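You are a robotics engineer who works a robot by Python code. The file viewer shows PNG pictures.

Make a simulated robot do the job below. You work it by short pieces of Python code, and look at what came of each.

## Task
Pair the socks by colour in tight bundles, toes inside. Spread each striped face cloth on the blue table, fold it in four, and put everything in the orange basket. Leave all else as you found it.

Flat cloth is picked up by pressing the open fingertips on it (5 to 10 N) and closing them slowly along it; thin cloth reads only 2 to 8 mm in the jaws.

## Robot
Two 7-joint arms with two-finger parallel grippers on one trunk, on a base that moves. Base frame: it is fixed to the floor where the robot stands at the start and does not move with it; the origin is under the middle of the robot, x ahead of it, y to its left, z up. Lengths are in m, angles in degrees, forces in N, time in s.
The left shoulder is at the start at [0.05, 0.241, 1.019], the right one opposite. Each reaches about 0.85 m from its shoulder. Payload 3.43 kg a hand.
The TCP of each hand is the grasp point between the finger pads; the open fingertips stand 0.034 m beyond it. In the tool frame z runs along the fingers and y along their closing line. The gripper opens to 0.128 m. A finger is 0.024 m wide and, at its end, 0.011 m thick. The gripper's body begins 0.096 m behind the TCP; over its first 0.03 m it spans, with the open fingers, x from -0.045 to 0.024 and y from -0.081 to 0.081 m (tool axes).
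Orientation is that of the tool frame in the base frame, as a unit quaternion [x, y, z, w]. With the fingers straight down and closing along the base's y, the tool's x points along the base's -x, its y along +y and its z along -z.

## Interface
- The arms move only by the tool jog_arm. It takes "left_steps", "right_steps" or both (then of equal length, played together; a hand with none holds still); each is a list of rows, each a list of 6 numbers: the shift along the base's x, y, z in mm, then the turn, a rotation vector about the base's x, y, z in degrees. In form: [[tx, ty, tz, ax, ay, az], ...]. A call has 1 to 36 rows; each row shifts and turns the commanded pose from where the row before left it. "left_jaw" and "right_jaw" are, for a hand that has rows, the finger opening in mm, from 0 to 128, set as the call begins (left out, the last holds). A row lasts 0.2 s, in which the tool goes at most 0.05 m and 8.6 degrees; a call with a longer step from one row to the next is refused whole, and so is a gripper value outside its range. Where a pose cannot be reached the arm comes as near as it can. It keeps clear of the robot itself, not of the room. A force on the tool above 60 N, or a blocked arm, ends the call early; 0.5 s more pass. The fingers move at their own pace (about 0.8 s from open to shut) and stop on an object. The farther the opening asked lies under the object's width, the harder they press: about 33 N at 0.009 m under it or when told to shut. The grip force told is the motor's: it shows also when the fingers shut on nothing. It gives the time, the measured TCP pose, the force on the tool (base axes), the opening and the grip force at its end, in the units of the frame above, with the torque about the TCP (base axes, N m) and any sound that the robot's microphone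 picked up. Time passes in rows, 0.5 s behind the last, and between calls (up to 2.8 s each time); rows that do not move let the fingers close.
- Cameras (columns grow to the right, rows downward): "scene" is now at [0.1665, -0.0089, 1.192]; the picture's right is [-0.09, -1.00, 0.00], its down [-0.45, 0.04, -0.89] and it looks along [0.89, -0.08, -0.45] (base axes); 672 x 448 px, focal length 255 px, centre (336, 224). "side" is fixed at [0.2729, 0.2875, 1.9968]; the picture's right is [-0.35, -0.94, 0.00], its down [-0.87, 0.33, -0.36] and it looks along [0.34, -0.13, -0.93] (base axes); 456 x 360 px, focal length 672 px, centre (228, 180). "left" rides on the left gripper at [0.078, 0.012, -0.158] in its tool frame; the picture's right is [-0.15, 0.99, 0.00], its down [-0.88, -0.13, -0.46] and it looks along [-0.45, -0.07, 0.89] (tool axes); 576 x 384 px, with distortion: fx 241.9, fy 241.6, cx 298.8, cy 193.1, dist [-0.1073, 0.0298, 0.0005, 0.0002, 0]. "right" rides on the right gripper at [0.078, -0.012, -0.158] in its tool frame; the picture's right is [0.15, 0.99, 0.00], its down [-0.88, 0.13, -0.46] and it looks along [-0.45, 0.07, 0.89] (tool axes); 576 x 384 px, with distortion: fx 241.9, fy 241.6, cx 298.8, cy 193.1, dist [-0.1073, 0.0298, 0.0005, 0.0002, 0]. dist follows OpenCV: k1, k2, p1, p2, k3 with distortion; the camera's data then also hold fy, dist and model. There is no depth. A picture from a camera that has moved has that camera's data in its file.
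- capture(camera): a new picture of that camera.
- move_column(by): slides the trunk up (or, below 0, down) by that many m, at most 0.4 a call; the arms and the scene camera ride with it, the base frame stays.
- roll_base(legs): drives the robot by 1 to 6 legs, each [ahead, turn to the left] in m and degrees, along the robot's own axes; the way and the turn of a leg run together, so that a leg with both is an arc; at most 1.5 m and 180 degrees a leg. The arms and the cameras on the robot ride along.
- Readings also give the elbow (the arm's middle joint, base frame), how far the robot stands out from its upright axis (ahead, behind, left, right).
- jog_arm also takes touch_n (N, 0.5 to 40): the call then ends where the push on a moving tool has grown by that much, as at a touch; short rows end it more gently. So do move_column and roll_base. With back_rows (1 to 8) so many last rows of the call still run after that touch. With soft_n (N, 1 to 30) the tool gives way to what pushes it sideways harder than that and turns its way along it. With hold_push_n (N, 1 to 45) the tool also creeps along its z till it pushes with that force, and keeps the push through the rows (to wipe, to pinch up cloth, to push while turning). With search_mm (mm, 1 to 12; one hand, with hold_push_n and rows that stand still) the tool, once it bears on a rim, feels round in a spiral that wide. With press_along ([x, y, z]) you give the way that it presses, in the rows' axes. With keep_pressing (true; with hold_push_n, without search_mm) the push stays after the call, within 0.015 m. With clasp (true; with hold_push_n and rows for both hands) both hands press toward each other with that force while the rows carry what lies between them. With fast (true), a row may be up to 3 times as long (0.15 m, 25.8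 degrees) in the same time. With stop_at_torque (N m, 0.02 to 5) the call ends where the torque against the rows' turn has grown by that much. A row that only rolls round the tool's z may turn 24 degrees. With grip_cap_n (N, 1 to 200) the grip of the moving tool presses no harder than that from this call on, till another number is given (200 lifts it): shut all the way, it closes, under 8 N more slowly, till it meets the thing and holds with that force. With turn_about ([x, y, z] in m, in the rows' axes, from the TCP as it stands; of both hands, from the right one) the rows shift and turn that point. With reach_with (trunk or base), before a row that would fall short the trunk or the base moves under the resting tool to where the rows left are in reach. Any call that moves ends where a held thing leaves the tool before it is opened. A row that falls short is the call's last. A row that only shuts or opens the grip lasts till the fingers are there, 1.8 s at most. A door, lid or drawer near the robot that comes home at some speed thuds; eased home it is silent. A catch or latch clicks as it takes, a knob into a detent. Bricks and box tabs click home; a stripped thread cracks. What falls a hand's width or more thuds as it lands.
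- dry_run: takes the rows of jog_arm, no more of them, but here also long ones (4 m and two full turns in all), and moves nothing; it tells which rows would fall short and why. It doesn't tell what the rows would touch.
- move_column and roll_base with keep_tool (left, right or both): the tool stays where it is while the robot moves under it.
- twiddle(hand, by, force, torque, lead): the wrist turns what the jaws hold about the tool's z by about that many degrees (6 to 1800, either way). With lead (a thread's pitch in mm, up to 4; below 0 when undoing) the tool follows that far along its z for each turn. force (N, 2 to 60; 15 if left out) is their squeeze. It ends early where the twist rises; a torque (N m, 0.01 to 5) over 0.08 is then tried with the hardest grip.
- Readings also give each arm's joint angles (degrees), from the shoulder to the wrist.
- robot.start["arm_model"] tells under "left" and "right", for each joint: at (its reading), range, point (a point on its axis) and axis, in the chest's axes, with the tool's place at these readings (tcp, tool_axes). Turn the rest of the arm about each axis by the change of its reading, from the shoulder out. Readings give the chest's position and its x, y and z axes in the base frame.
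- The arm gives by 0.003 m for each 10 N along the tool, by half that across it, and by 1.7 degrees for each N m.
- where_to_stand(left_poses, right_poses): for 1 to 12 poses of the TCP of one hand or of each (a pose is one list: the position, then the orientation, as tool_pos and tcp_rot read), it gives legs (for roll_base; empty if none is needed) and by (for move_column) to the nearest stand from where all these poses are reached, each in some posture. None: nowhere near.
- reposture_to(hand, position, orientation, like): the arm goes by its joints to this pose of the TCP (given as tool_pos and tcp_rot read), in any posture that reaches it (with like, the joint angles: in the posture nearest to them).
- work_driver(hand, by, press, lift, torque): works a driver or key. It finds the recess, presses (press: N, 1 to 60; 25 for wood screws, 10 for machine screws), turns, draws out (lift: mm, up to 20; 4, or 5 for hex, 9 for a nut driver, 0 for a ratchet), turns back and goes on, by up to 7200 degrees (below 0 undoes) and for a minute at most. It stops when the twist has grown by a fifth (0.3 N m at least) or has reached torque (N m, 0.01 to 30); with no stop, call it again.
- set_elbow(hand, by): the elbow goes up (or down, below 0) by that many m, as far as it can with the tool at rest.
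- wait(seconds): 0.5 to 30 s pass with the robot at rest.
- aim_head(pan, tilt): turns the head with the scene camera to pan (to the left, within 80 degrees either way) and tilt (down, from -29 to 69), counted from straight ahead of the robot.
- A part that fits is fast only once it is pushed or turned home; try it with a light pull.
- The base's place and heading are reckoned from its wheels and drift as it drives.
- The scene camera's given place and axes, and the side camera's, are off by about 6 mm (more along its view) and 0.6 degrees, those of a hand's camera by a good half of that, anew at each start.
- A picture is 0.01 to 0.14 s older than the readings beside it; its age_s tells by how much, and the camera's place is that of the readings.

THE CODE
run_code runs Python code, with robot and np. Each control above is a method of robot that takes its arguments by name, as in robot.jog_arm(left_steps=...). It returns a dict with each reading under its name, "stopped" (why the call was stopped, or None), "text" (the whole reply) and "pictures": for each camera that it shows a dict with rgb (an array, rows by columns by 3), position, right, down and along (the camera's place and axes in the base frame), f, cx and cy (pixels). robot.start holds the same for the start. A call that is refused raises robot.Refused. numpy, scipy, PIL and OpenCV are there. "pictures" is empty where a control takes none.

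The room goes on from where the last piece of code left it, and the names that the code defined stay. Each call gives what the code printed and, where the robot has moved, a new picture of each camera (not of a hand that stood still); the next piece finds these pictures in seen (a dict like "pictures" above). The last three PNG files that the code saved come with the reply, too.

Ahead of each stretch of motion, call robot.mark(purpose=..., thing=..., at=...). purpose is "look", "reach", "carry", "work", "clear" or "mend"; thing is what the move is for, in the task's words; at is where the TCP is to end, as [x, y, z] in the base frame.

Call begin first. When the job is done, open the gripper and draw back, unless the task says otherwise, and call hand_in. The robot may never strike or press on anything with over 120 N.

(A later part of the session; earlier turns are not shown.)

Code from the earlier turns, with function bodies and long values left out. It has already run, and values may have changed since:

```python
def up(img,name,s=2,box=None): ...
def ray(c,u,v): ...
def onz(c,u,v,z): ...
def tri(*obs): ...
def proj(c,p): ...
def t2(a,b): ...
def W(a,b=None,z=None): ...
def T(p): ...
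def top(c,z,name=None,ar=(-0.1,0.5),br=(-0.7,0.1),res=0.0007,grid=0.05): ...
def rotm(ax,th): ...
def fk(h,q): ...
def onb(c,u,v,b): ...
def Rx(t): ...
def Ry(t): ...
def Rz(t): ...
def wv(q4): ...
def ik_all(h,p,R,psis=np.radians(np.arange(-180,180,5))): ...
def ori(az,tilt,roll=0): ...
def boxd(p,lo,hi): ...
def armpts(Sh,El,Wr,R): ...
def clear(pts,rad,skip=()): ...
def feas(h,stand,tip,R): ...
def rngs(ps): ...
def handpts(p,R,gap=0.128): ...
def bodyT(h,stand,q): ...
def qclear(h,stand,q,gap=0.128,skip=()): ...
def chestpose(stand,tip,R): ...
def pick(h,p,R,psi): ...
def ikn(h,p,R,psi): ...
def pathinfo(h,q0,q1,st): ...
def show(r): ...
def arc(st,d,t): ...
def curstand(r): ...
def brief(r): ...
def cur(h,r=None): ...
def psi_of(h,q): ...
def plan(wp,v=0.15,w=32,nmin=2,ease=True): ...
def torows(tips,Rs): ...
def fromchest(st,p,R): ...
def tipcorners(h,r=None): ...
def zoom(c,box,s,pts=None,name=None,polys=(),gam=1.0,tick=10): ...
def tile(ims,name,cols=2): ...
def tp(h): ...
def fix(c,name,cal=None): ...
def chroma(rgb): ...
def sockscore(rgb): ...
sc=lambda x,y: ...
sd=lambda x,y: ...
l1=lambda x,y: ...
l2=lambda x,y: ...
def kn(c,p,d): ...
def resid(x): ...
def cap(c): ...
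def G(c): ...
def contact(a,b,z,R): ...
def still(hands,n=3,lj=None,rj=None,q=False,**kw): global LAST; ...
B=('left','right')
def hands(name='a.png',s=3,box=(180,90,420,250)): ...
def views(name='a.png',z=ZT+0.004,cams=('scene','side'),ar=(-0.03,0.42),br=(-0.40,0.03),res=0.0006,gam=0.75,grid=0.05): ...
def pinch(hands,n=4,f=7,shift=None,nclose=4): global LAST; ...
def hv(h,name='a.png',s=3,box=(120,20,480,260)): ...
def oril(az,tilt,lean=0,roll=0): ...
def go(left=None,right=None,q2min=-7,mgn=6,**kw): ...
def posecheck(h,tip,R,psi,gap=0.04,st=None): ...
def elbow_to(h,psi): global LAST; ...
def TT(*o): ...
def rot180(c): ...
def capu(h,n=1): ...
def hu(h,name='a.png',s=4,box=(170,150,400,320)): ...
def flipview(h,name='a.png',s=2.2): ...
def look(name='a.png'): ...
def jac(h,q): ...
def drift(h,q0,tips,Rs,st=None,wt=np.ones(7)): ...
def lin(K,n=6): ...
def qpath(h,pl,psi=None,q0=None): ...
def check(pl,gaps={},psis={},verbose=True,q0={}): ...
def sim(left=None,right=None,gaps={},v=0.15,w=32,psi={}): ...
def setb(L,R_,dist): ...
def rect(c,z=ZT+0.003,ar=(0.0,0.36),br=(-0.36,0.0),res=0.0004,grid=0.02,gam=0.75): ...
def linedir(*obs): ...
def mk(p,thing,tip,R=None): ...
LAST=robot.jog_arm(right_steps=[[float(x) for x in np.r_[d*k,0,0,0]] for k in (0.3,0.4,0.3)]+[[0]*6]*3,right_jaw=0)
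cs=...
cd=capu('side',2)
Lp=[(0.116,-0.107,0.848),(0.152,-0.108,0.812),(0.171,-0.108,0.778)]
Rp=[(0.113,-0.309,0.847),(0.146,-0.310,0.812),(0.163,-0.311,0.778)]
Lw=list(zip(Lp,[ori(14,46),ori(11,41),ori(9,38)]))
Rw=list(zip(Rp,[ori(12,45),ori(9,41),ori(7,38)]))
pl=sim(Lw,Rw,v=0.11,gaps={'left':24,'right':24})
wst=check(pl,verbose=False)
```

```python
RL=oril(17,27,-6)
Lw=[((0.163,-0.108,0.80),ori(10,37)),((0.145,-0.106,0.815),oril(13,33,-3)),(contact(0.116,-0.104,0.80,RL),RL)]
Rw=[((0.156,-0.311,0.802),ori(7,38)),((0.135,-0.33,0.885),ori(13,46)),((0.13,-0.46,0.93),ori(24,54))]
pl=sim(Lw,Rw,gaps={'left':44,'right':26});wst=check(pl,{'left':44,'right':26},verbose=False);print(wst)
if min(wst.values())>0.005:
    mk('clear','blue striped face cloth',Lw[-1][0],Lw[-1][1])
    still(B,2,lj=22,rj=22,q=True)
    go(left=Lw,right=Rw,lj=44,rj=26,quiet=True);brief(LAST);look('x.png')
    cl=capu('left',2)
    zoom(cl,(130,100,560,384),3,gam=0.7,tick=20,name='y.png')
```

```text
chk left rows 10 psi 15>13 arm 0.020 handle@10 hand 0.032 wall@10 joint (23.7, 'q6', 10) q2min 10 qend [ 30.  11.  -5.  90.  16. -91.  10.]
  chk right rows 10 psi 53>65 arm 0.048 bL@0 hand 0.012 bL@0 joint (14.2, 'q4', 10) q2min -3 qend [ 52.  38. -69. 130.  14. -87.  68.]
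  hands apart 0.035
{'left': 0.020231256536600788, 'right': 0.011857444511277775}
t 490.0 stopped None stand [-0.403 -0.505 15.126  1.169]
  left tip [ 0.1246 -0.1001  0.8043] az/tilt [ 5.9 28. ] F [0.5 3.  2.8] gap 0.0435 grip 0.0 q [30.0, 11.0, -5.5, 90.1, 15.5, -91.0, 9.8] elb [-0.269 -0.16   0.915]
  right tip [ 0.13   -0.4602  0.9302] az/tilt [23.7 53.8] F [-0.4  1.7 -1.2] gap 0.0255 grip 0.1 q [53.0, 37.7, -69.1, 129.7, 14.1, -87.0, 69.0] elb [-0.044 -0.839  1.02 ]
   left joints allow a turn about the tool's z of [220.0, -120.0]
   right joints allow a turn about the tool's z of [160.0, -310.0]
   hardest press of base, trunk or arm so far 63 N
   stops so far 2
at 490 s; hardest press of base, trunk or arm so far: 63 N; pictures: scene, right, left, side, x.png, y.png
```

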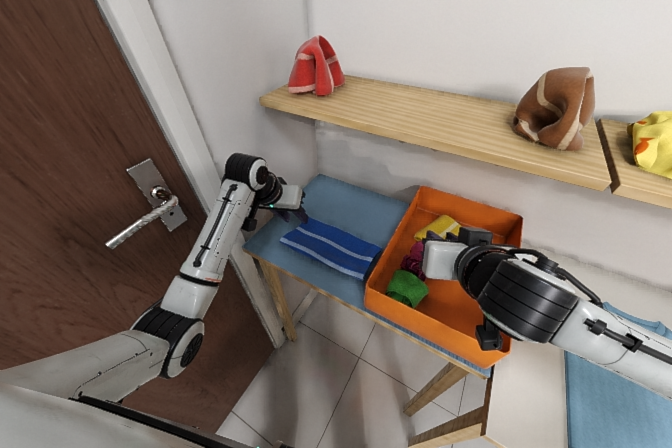

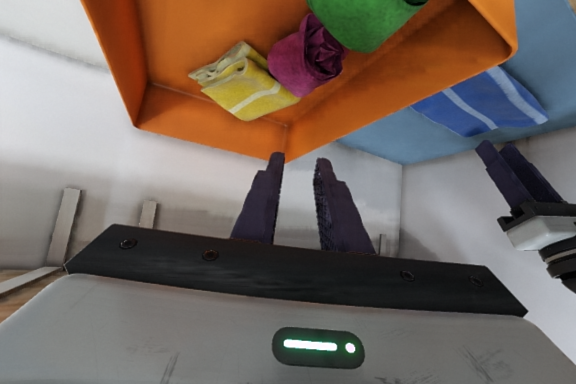

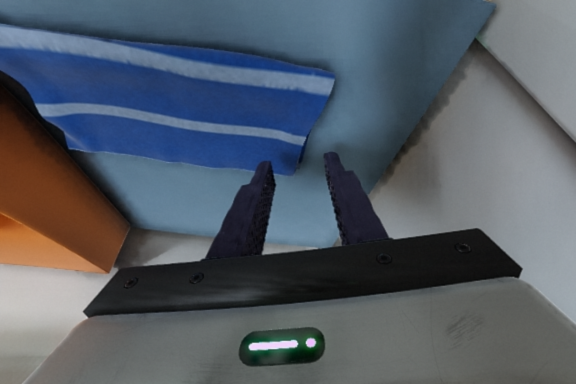

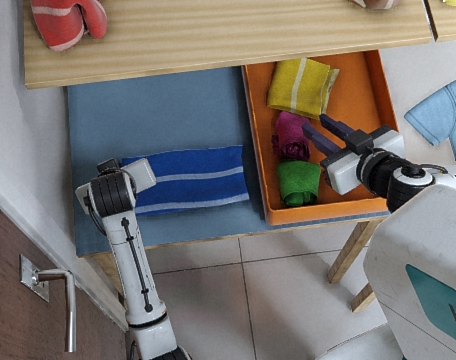

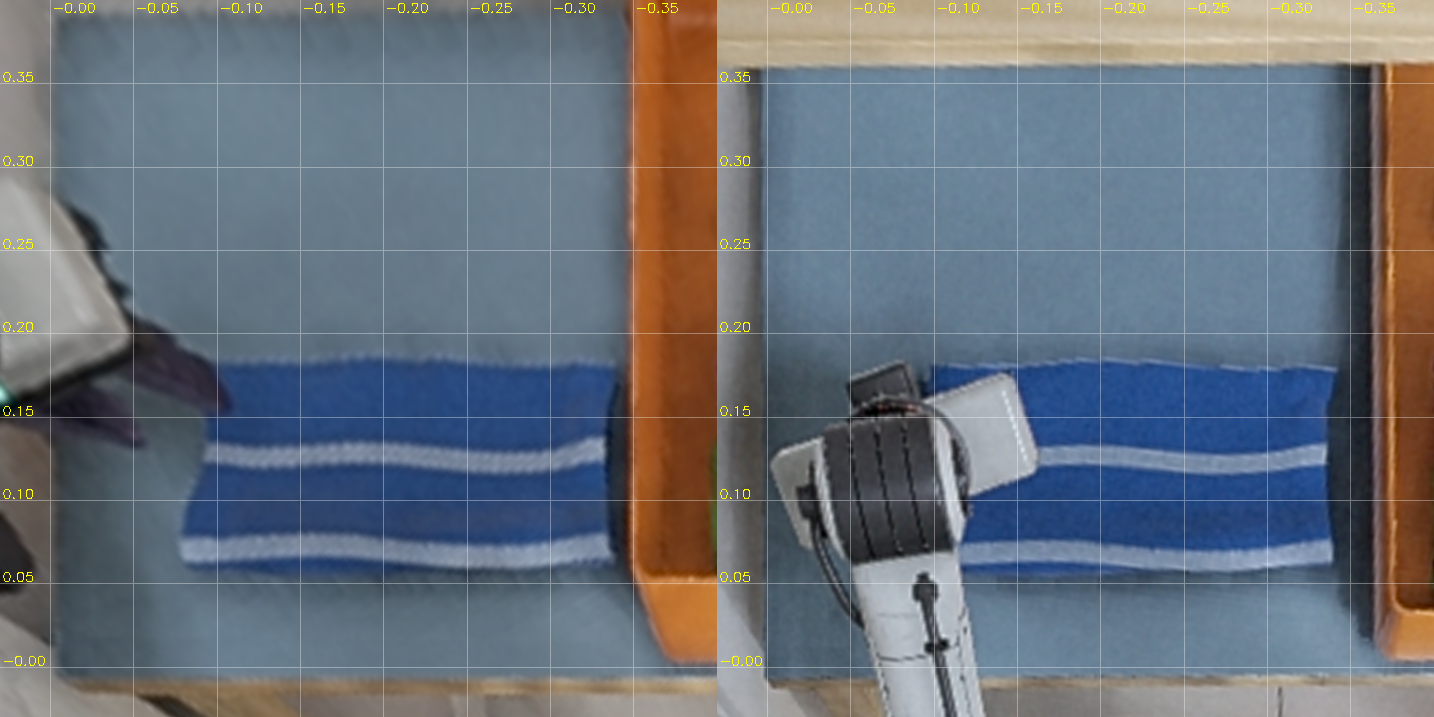

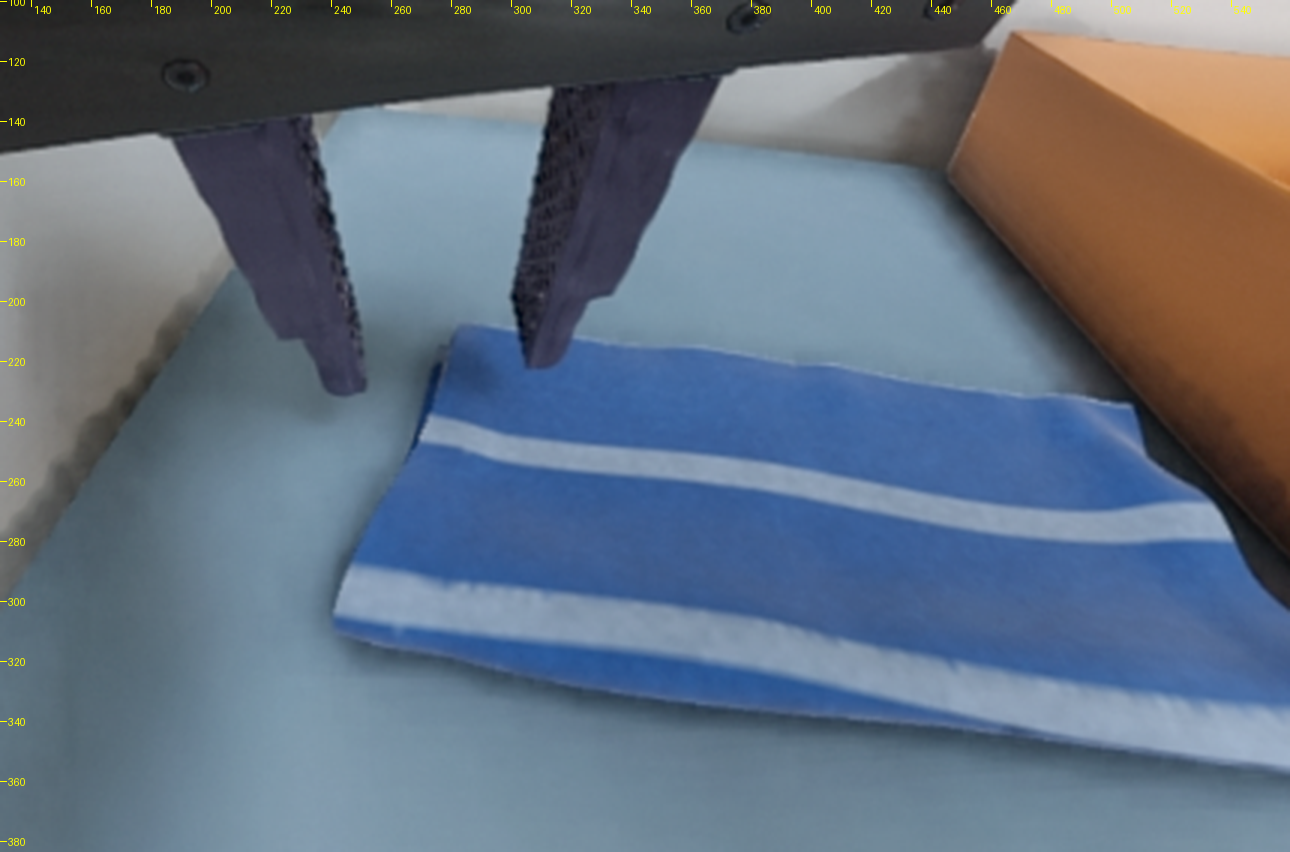

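```python
for uv,z in (((267,248),0.764),((270,246),0.77),((275,220),0.764),((241,308),0.772)): print(T(onz(cl,*uv,z)).round(4))
RL=oril(14,28,-4.5)
tl=contact(0.116,-0.108,0.768,RL);print(tl)
mk('reach','blue striped face cloth',tl,RL)
go(left=[(tl,RL)],v=0.08)
pinch(['left'],n=4,f=9,shift={'left':-0.010*RL[:,1]*[1,1,0]},nclose=8)
cl=capu('left',2)
zoom(cl,(130,100,560,384),3,gam=0.7,tick=20,name='y.png')
```

```text
[ 0.1208 -0.094   0.764 ]
[ 0.1184 -0.0972  0.77  ]
[ 0.1608 -0.0947  0.764 ]
[ 0.0548 -0.0882  0.772 ]
[ 0.1249 -0.1054  0.7729]
  chk left rows 3 psi 13>14 arm 0.021 handle@0 hand 0.032 wall@0 joint (24.1, 'q6', 0) q2min 11 qend [ 27.  11.  -7.  88.  15. -86.   7.]
  hands apart 0.246
t 491.0 stopped None stand [-0.403 -0.505 15.12   1.169]
  left tip [ 0.125  -0.1058  0.773 ] az/tilt [ 5.3 28.4] F [-0.8  3.3  2. ] gap 0.0435 grip 0.0 q [27.2, 11.2, -6.8, 88.0, 15.8, -85.5, 6.8] elb [-0.282 -0.163  0.907]
  right tip [ 0.1299 -0.4601  0.9302] az/tilt [23.7 53.8] F [-0.1  1.8 -1.5] gap 0.0255 grip 0.0 q [53.0, 37.6, -69.1, 129.7, 14.1, -87.1, 69.0] elb [-0.045 -0.839  1.02 ]
   left joints allow a turn about the tool's z of [220.0, -120.0]
   hardest press of base, trunk or arm so far 63 N
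   stops so far 2
  psi [14, 66]
pressed [('left', array([ 0.1252, -0.1057,  0.7683]), 8.4)]
t 493.8 stopped None stand [-0.404 -0.506 15.12   1.169]
  left tip [ 0.1288 -0.1169  0.7693] az/tilt [ 4.5 28.6] F [-0.9 -0.4  7.9] gap 0.0088 grip 20.2 q [27.1, 10.2, -7.5, 87.5, 15.1, -84.6, 7.7] elb [-0.28  -0.168  0.906]
  right tip [ 0.1295 -0.4606  0.9302] az/tilt [23.6 53.8] F [-0.   1.8 -1.4] gap 0.0255 grip 0.1 q [53.0, 37.6, -69.1, 129.7, 14.1, -87.1, 69.1] elb [-0.045 -0.839  1.02 ]
   left joints allow a turn about the tool's z of [220.0, -120.0]
   hardest press of base, trunk or arm so far 63 N
   stops so far 2
at 494 s; hardest press of base, trunk or arm so far: 63 N; pictures: scene, left, side, y.png
```

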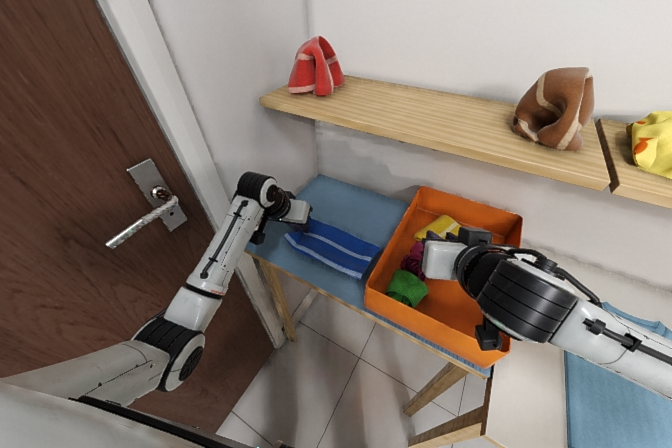

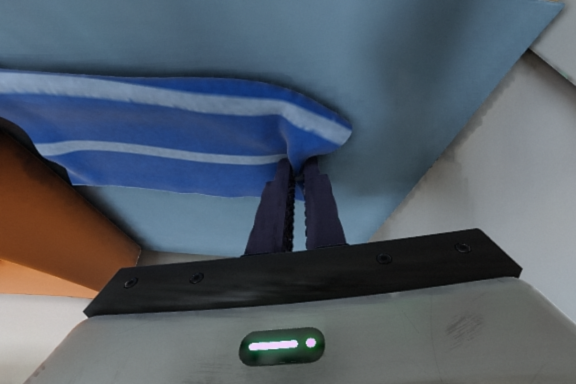

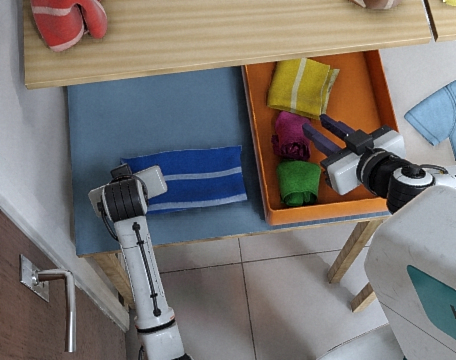

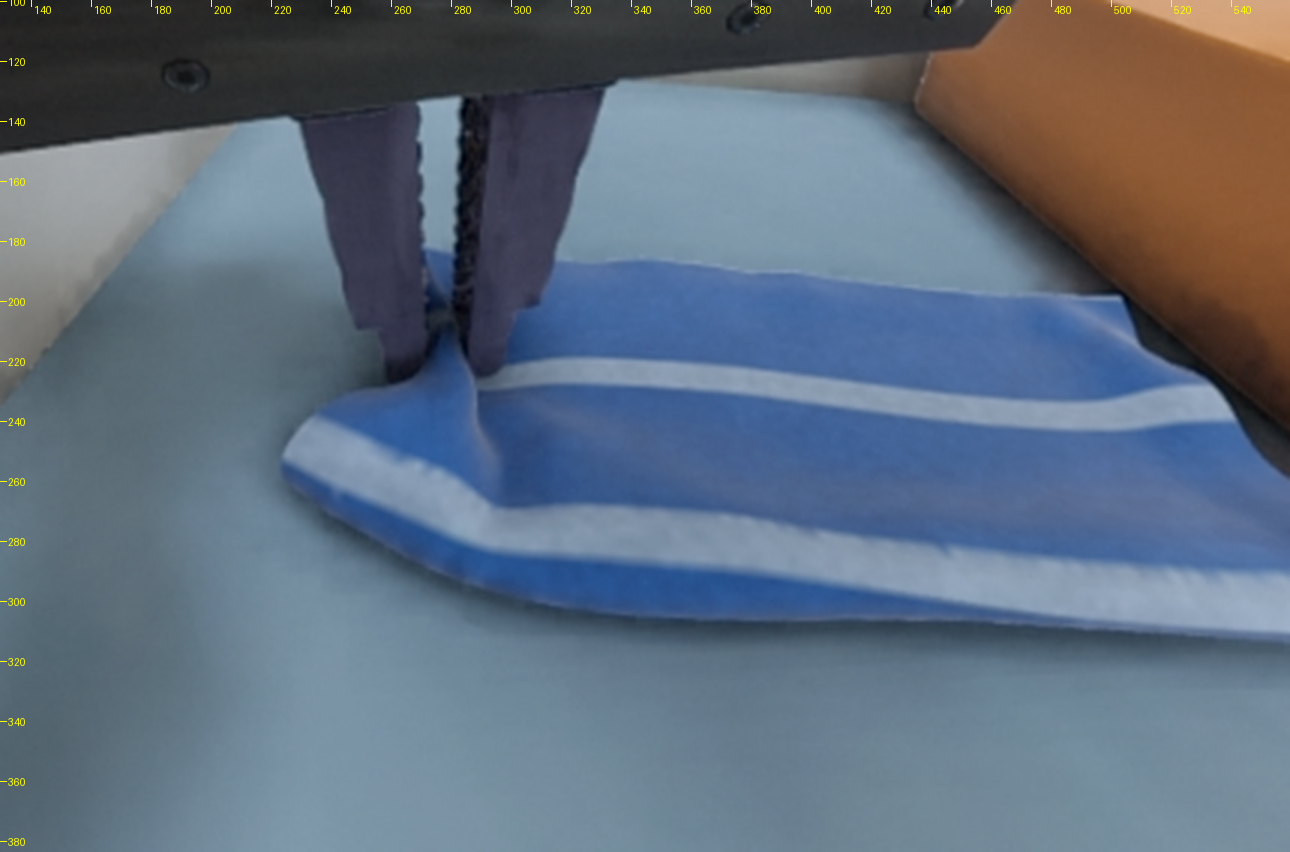

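```python
mk('work','blue striped face cloth',(0.127,-0.322,0.79),oril(-10,30,10))
go(left=[((0.128,-0.124,0.812),oril(12,29,-2))],v=0.08)
cl=capu('left',2);cs=capu('scene',2)
tile([zoom(cl,(180,160,460,384),3.5,gam=0.7,tick=20),zoom(cs,(265,195,345,265),11,gam=0.7,tick=10)],'y.png',2)
```

```text
chk left rows 4 psi 13>14 arm 0.034 handle@0 hand 0.048 wall@0 joint (23.7, 'q6', 4) q2min 10 qend [ 30.  10. -10.  93.  14. -91.   8.]
  hands apart 0.221
t 495.1 stopped None stand [-0.403 -0.506 15.12   1.169]
  left tip [ 0.1266 -0.1219  0.8066] az/tilt [ 9.3 28.4] F [-1.2  1.9  0.3] gap 0.0075 grip 23.7 q [29.5, 10.4, -9.7, 92.3, 13.3, -91.2, 8.2] elb [-0.27  -0.165  0.913]
  right tip [ 0.13   -0.46    0.9302] az/tilt [23.7 53.8] F [-0.6  1.  -1.4] gap 0.0255 grip 0.0 q [53.0, 37.6, -69.1, 129.7, 14.1, -87.1, 69.0] elb [-0.045 -0.839  1.02 ]
   left joints allow a turn about the tool's z of [220.0, -110.0]
   hardest press of base, trunk or arm so far 63 N
   stops so far 2
  psi [14, 66]
at 495 s; hardest press of base, trunk or arm so far: 63 N; pictures: scene, left, side, y.png
```

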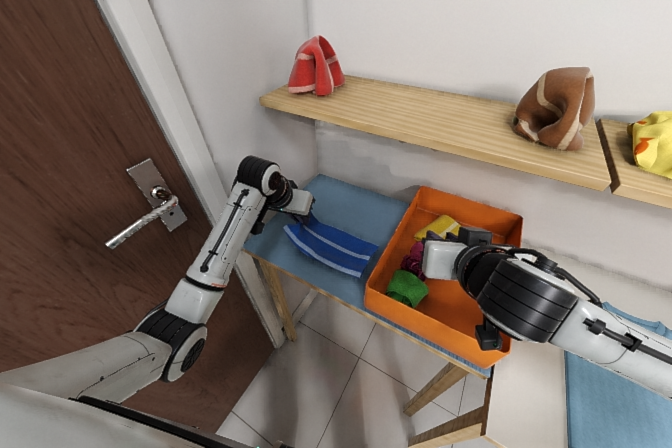

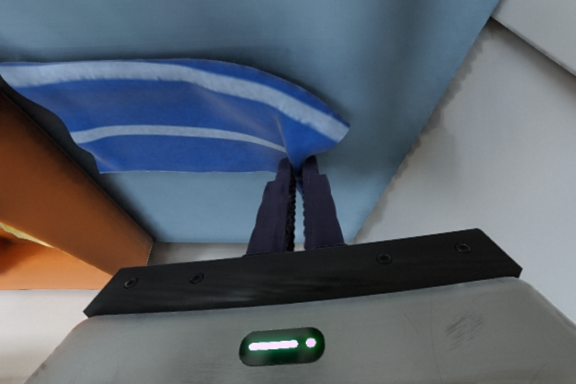

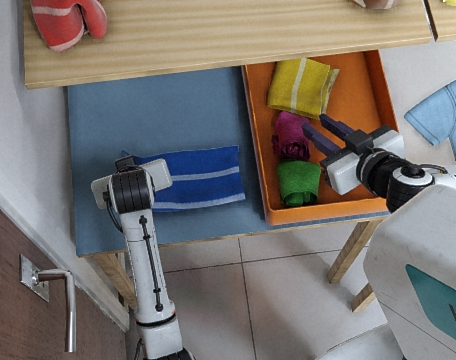

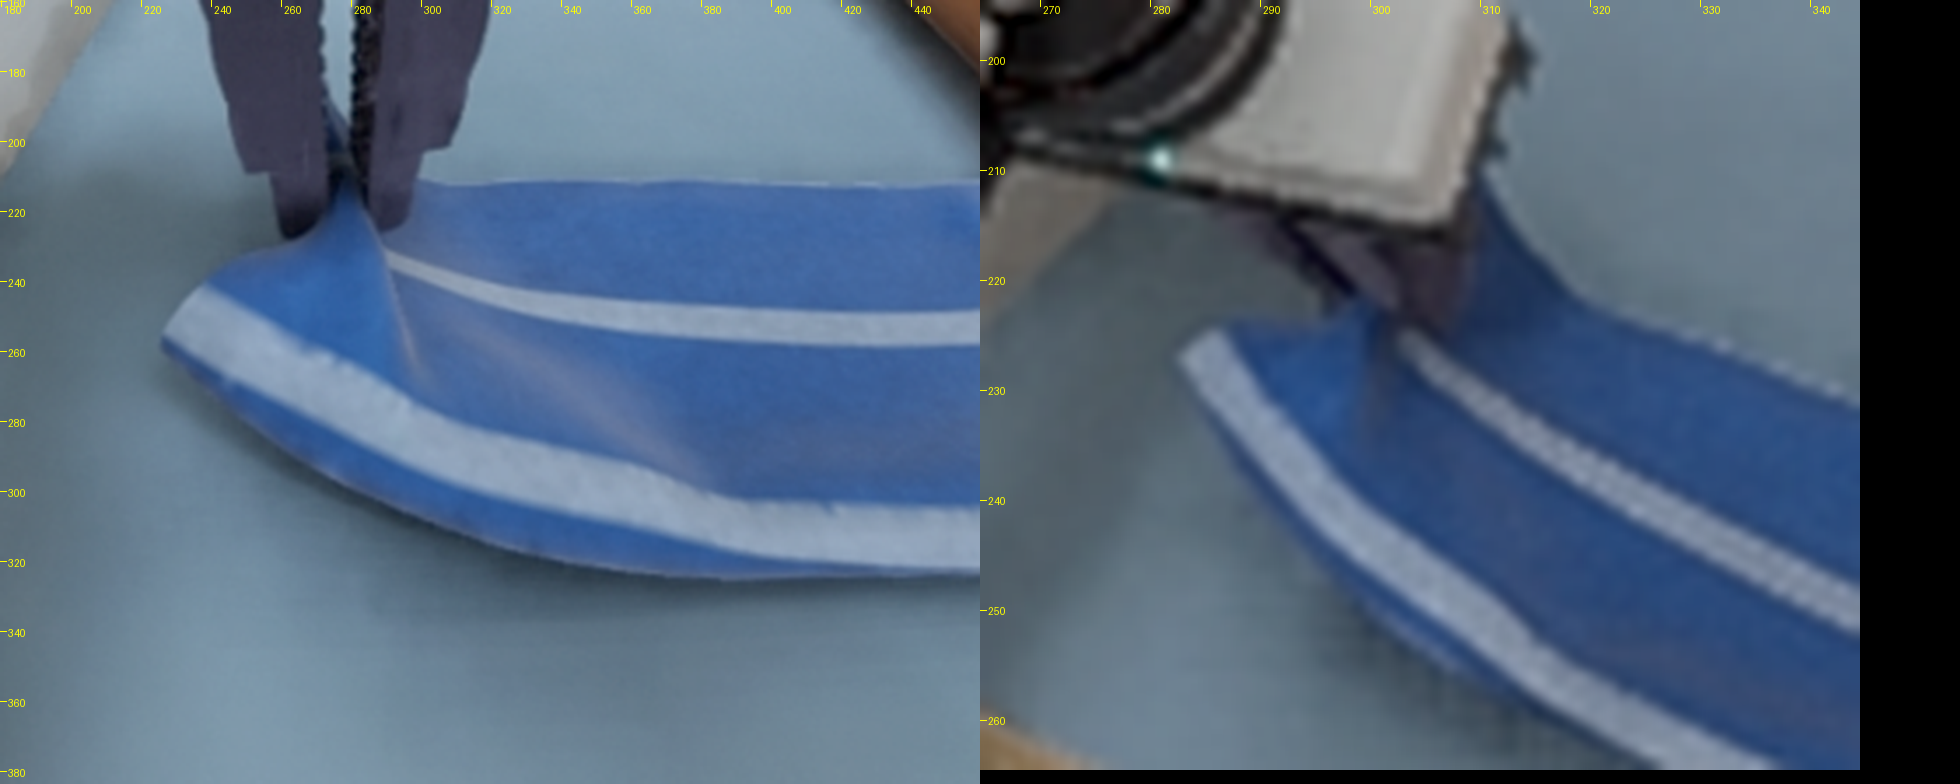

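```python
cd=capu('side',2)
print([T(onz(cd,*uv,0.768)).round(3) for uv in ((237.5,145.5),(239,170),(245,198))])
Lp=[(0.127,-0.155,0.838),(0.127,-0.21,0.853),(0.127,-0.262,0.84),(0.127,-0.296,0.812),(0.127,-0.309,0.787)]
Lw=list(zip(Lp,[oril(9,30,1),oril(4,31,5),oril(-2,31,9),oril(-7,30,12),oril(-9,29,14)]))
go(left=Lw,v=0.11,dry=True)
zoom(cd,(110,125,270,225),7,gam=0.7,name='y.png')
```

```text
[array([ 0.177, -0.332,  0.768]), array([ 0.124, -0.328,  0.768]), array([ 0.065, -0.332,  0.768])]
  left q2 min 0.8 margins [ 94.  24. 110.  42. 151.  16. 162.]
  chk left rows 12 psi 14>18 arm 0.042 handle@0 hand 0.021 bL@12 joint (16.2, 'q6', 6) q2min 1 qend [ 28.   1. -37.  95.  -2. -91.   9.]
  hands apart 0.031
  dry: every row is in reach
at 495 s; hardest press of base, trunk or arm so far: 63 N; pictures: scene, side, y.png
```

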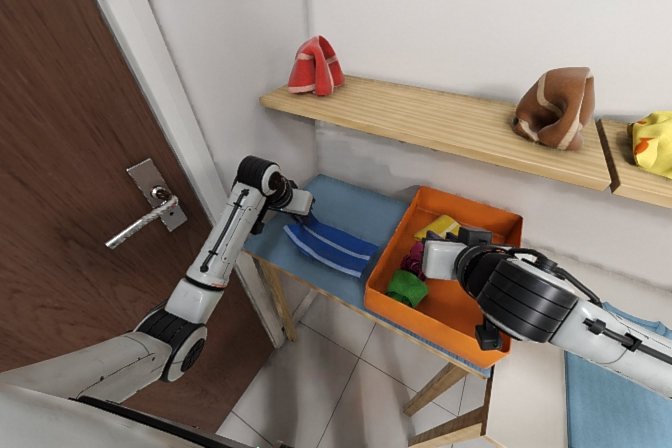

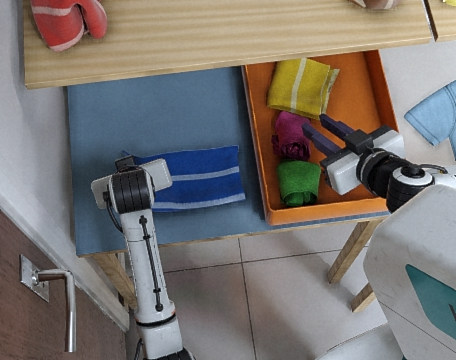

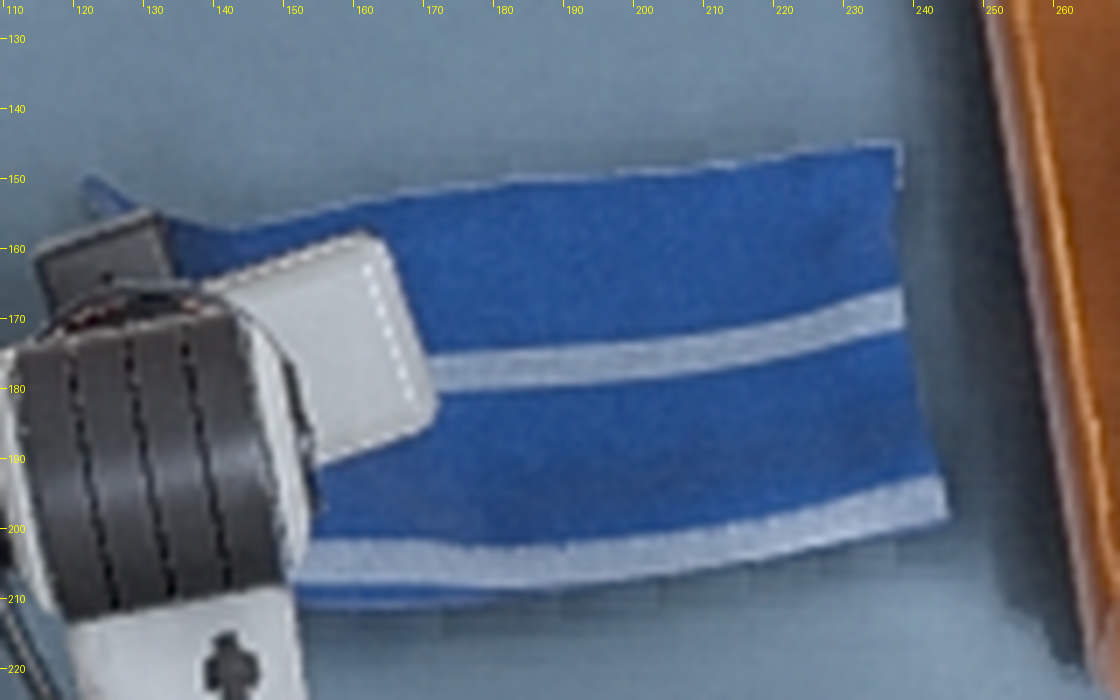

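```python
Lp=[(0.127,-0.158,0.834),(0.127,-0.21,0.849),(0.127,-0.26,0.838),(0.127,-0.293,0.812),(0.127,-0.306,0.787)]
Lw=list(zip(Lp,[oril(9,30,1),oril(3,31,5),oril(-4,31,9),oril(-9,30,12),oril(-12,29,14)]))
go(left=Lw,v=0.11,hold=1);look('x.png')
cl=capu('left',2)
zoom(cl,(60,130,460,384),3,gam=0.7,tick=20,name='y.png')
```

```text
chk left rows 12 psi 14>19 arm 0.042 handle@0 hand 0.026 bL@12 joint (17.1, 'q6', 6) q2min 2 qend [ 28.   2. -36.  96.   1. -90.   6.]
  hands apart 0.041
t 497.8 stopped None stand [-0.403 -0.505 15.12   1.169]
  left tip [ 0.1269 -0.3066  0.7866] az/tilt [11.1 32.1] F [0.  2.1 2.7] gap 0.0065 grip 25.5 q [27.2, 2.1, -36.1, 95.8, 0.5, -89.5, 6.2] elb [-0.266 -0.22   0.901]
  right tip [ 0.1298 -0.46    0.9301] az/tilt [23.7 53.8] F [-0.6  1.  -1.4] gap 0.0255 grip 0.2 q [53.0, 37.6, -69.1, 129.7, 14.1, -87.1, 69.0] elb [-0.045 -0.839  1.02 ]
   left joints allow a turn about the tool's z of [260.0, -60.0]
   hardest press of base, trunk or arm so far 63 N
   stops so far 2
  psi [18, 66]
at 498 s; hardest press of base, trunk or arm so far: 63 N; pictures: scene, left, side, x.png, y.png
```

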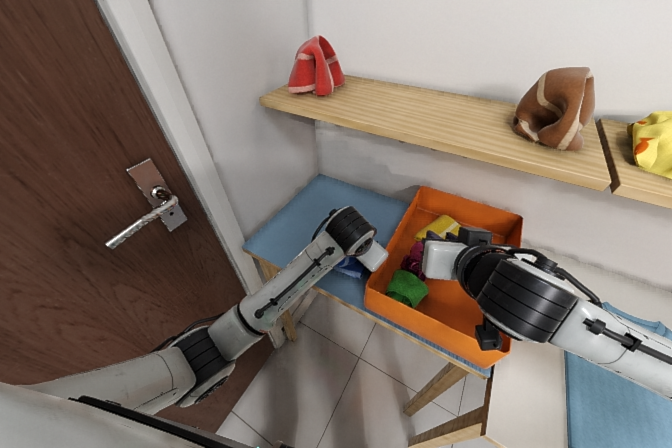

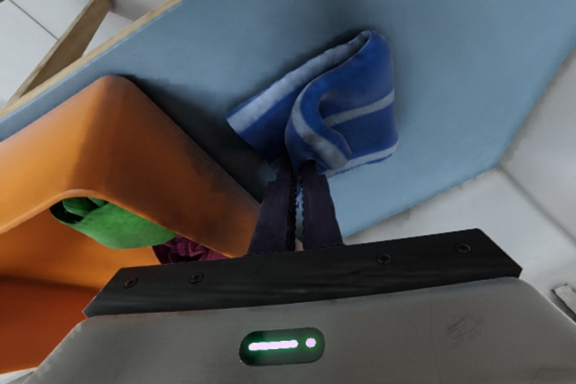

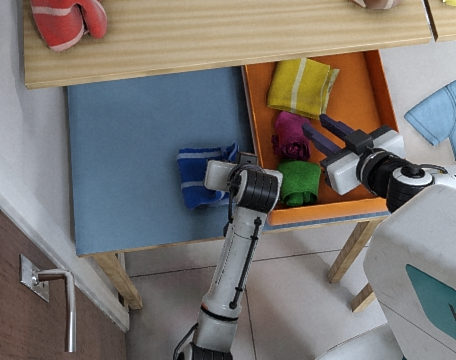

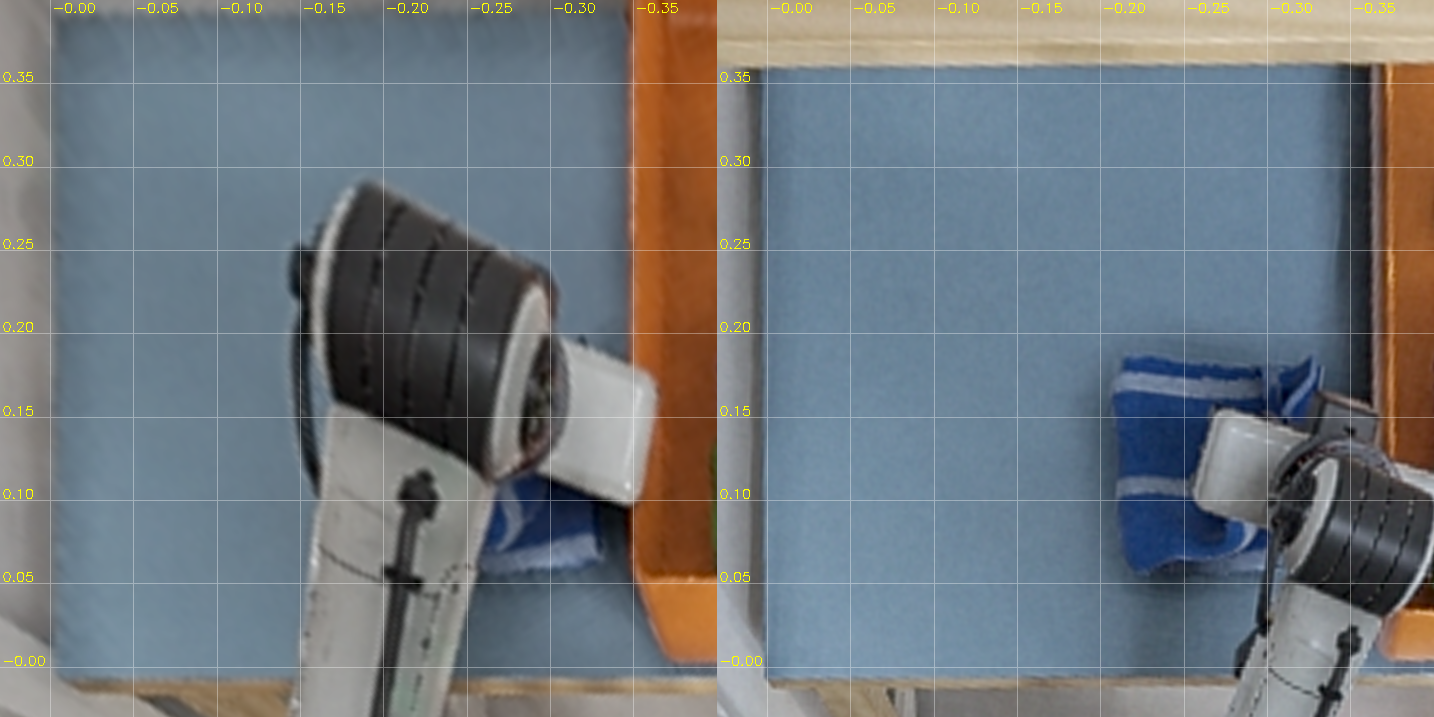

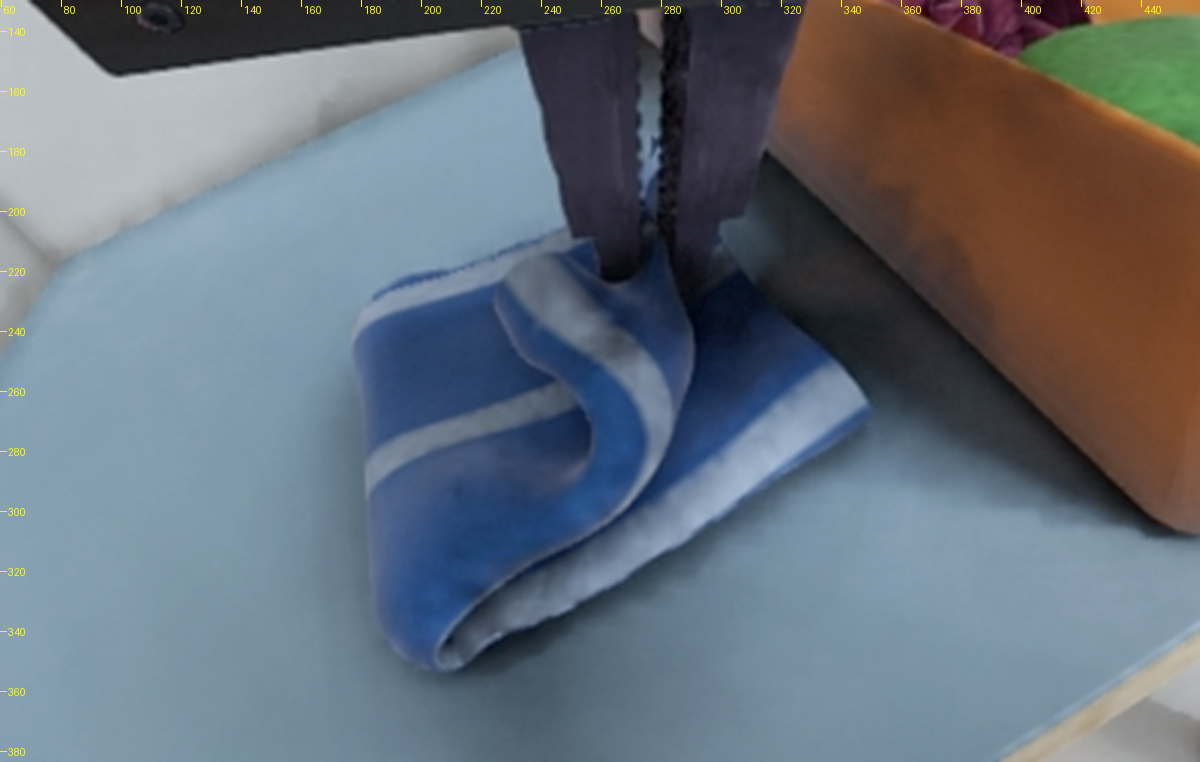

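```python
Lw=[((0.127,-0.318,0.80),oril(-12,29,13)),((0.124,-0.322,0.835),oril(-10,31,10)),((0.11,-0.27,0.885),oril(-2,40,4)),((0.09,-0.17,0.91),ori(10,52))]
pl=sim(Lw,None,gaps={'left':26});wst=check(pl,{'left':26},verbose=False)
if min(wst.values())>0.005:
    mk('clear','blue striped face cloth',Lw[-1][0],Lw[-1][1])
    still(['left'],2,lj=24,q=True)
    go(left=Lw,lj=26,quiet=True);brief(LAST);look('x.png')
    cl=capu('left',2);cs=capu('scene',2)
    tile([zoom(cl,(300,200,576,384),3.5,gam=0.7,tick=20),zoom(cs,(310,220,395,290),11,gam=0.7,tick=10)],'y.png',2)
```

```text
chk left rows 9 psi 18>15 arm 0.066 bL@0 hand 0.008 bL@2 joint (17.8, 'q6', 4) q2min -0 qend [ 14.  12. -13. 125.   5. -84.  14.]
  hands apart 0.032
t 501.7 stopped None stand [-0.403 -0.506 15.12   1.169]
  left tip [ 0.0909 -0.1707  0.9104] az/tilt [ 9.8 51.8] F [-1.5  2.6  3.1] gap 0.0245 grip 0.0 q [14.3, 11.9, -12.7, 124.9, 5.5, -84.7, 13.2] elb [-0.343 -0.178  0.879]
  right tip [ 0.13 -0.46  0.93] az/tilt [23.7 53.8] F [-0.6  0.7 -1.3] gap 0.0255 grip 0.1 q [53.0, 37.6, -69.1, 129.7, 14.1, -87.1, 69.0] elb [-0.045 -0.839  1.02 ]
   left joints allow a turn about the tool's z of [290.0, -40.0]
   hardest press of base, trunk or arm so far 63 N
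   stops so far 2
at 502 s; hardest press of base, trunk or arm so far: 63 N; pictures: scene, left, side, x.png, y.png
```

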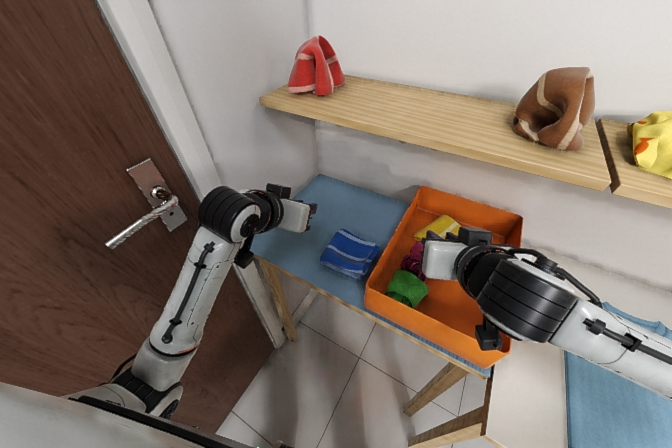

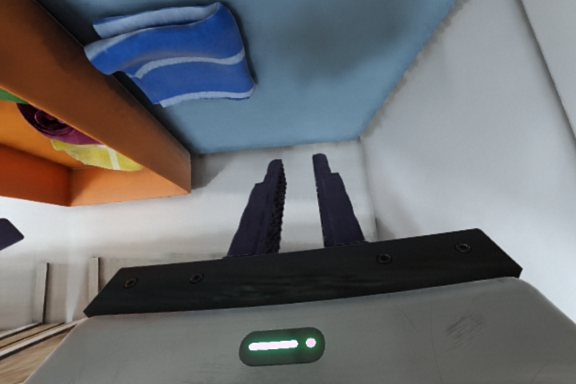

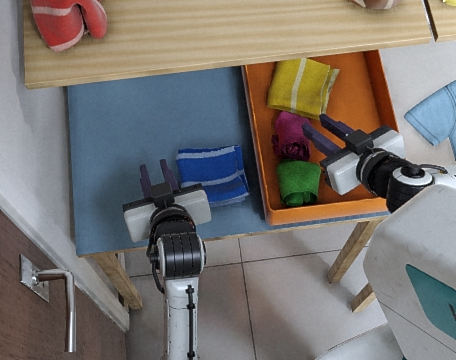

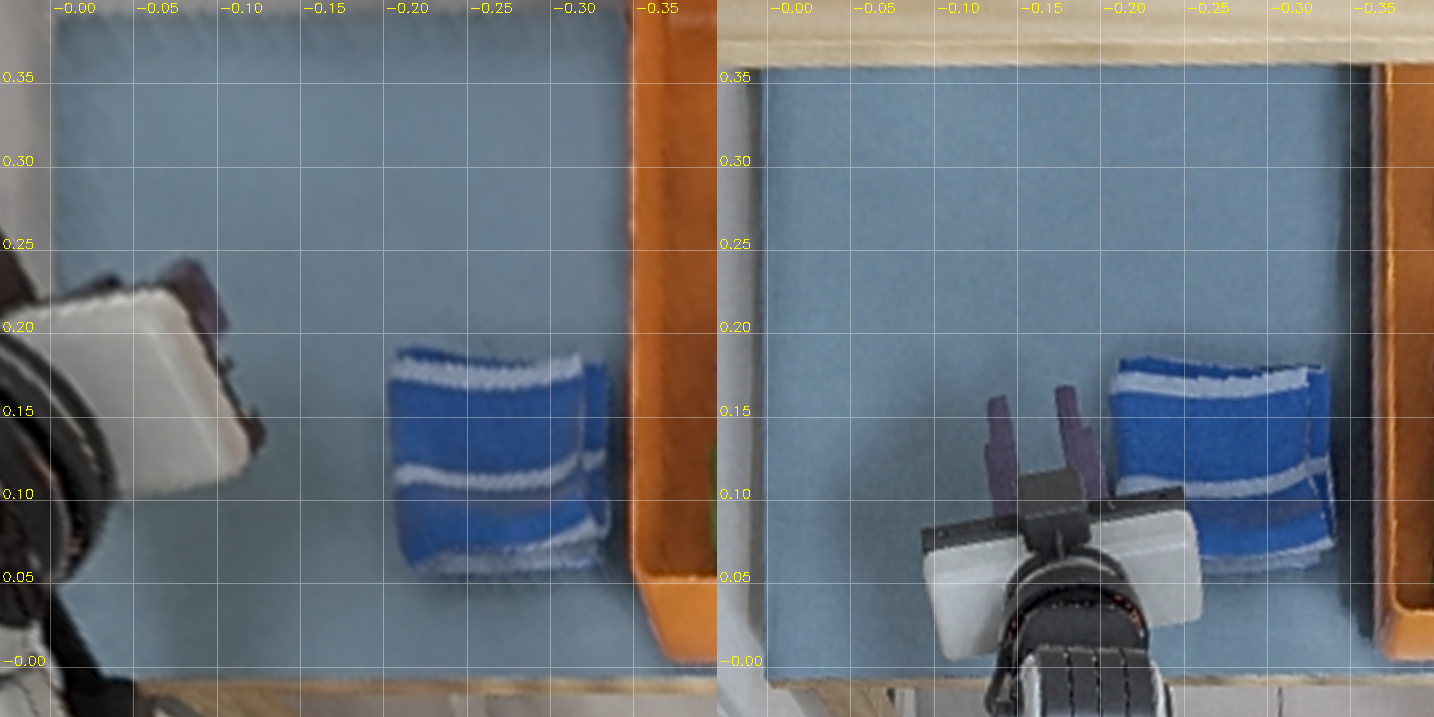

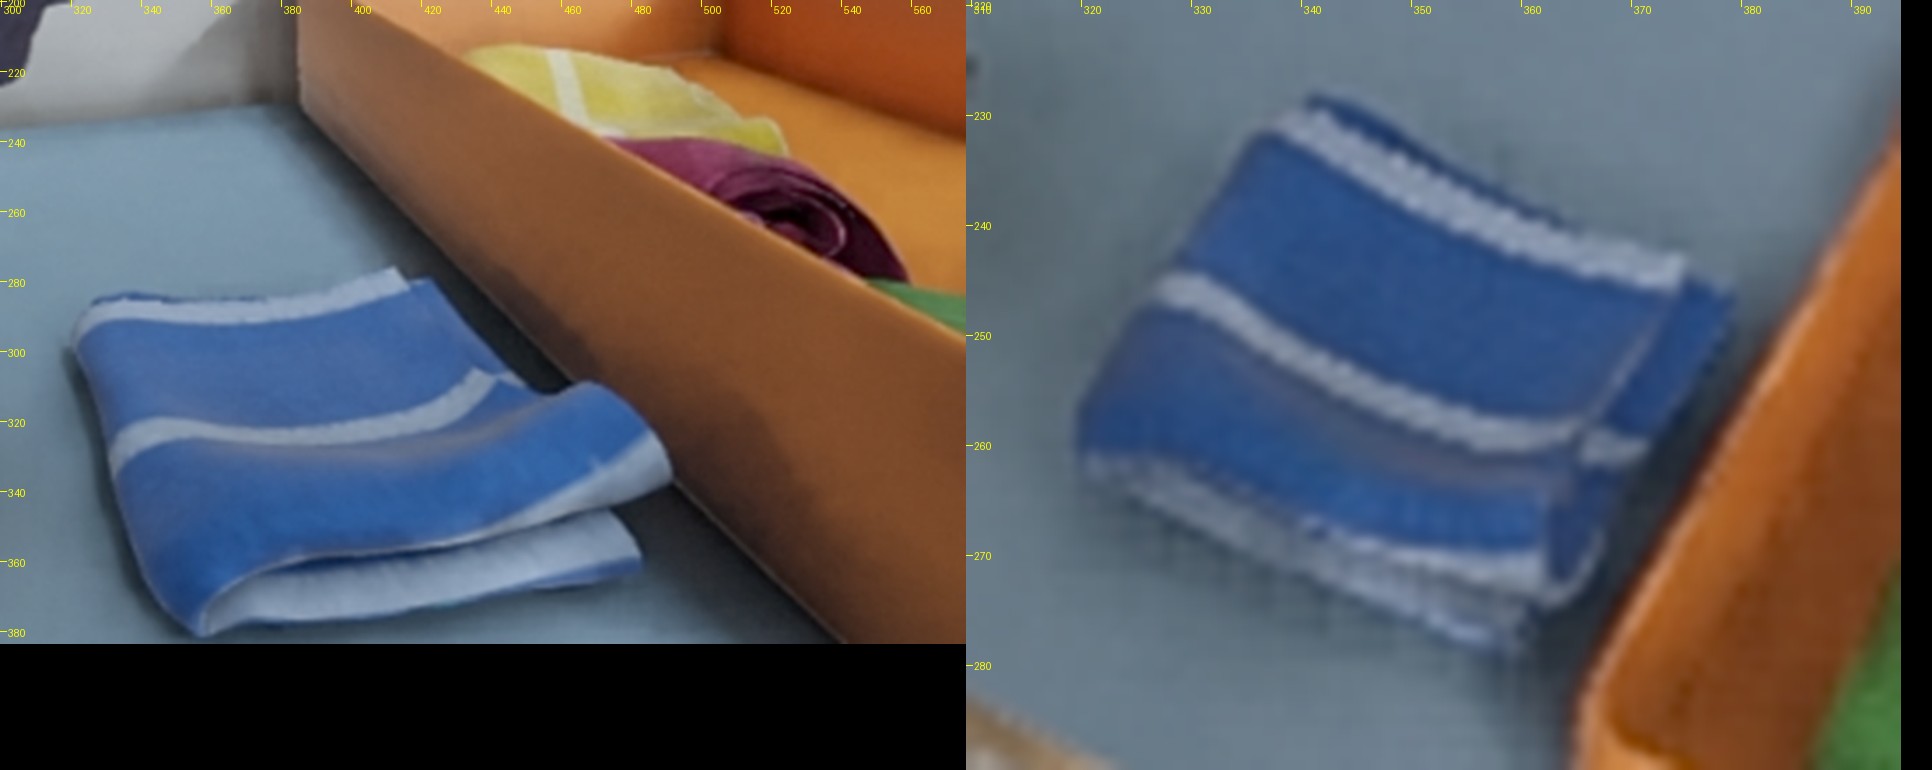

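```python
RR=oril(24,42,-6)
Rw=[((0.125,-0.39,0.925),ori(24,53)),((0.125,-0.29,0.885),oril(24,48,-2)),(contact(0.115,-0.228,0.81,RR),RR)]
Lw=[((0.118,-0.145,1.03),ori(12,73)),((0.128,-0.135,1.14),ori(12,84)),((0.19,-0.12,1.215),ori(12,76))]
go(left=Lw,right=Rw,lj=62,rj=52,dry=True)
print(posecheck('right',contact(0.115,-0.228,0.762,RR),RR,57,0.052))
print(posecheck('left',(0.30,-0.09,1.165),ori(12,55),15,0.062),posecheck('left',(0.30,-0.09,1.165),ori(12,65),15,0.062))
```

```text
left q2 min 9.9 margins [ 80.  33. 134.  13. 155.  28. 158.]
  chk left rows 13 psi 15>14 arm 0.014 handle@13 hand 0.041 shelf@7 joint (13.0, 'q4', 8) q2min 10 qend [ 54.  10.  -9. 111.   9. -87.  11.]
  chk right rows 13 psi 66>57 arm 0.092 bF@9 hand 0.048 bL@8 joint (11.2, 'q2', 13) q2min -12 qend [ 58. -12. -79.  67.  13. -81.  66.]
  hands apart 0.080
  dry: every row is in reach
(array([ 54., -13., -81.,  61.,  10., -74.,  68.]), (0.077, 'bF'), (0.039, 'bL'))
(array([ 76.,   7., -13.,  64.,  13., -83.,   7.]), (0.045, 'handle'), (0.044, 'wall')) (array([ 66.,   8., -13.,  76.,  11., -75.,   8.]), (0.02, 'handle'), (0.047, 'wall'))
at 502 s; hardest press of base, trunk or arm so far: 63 N; pictures: scene, side
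```

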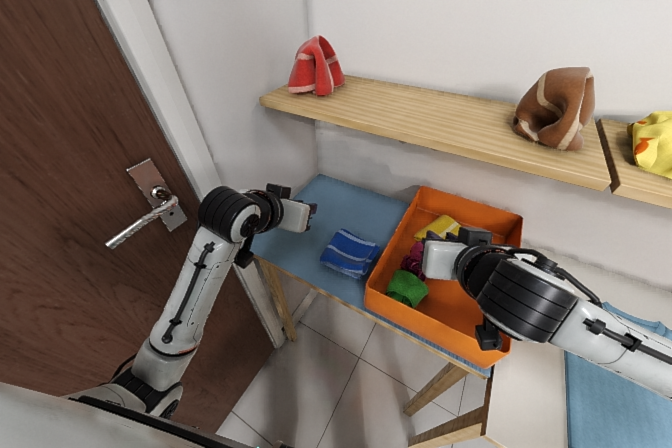

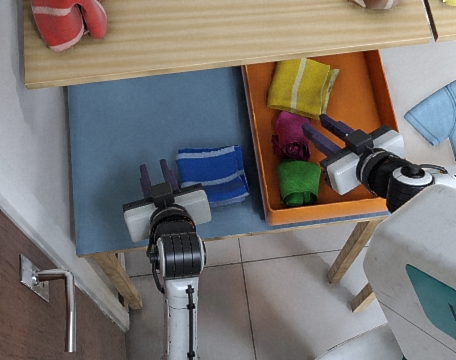

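```python
Lw=[((0.118,-0.155,1.03),ori(16,73)),((0.130,-0.155,1.14),ori(20,84)),((0.19,-0.14,1.215),ori(23,76))]
sim(Lw+[((0.25,-0.115,1.20),ori(23,65)),((0.29,-0.095,1.165),ori(23,55))],None,gaps={'left':62})
go(left=Lw,right=Rw,lj=62,rj=52,dry=True);
```

```text
chk left rows 17 psi 15>6 arm 0.071 handle@14 hand 0.035 shelf@7 joint (13.5, 'q4', 7) q2min -3 qend [ 74.  -3.  -7.  67.  -6. -87.  13.]
  hands apart 0.152
  left q2 min -1.2 margins [ 80.  22. 130.  14. 148.  24. 154.]
  chk left rows 13 psi 15>11 arm 0.072 handle@12 hand 0.036 shelf@7 joint (13.5, 'q4', 7) q2min -1 qend [ 54.  -1. -14. 110. -14. -91.  15.]
  chk right rows 13 psi 66>57 arm 0.092 bF@9 hand 0.048 bL@8 joint (11.2, 'q2', 13) q2min -12 qend [ 58. -12. -79.  67.  13. -81.  66.]
  hands apart 0.036
  dry: every row is in reach
at 502 s; hardest press of base, trunk or arm so far: 63 N; pictures: scene, side
```

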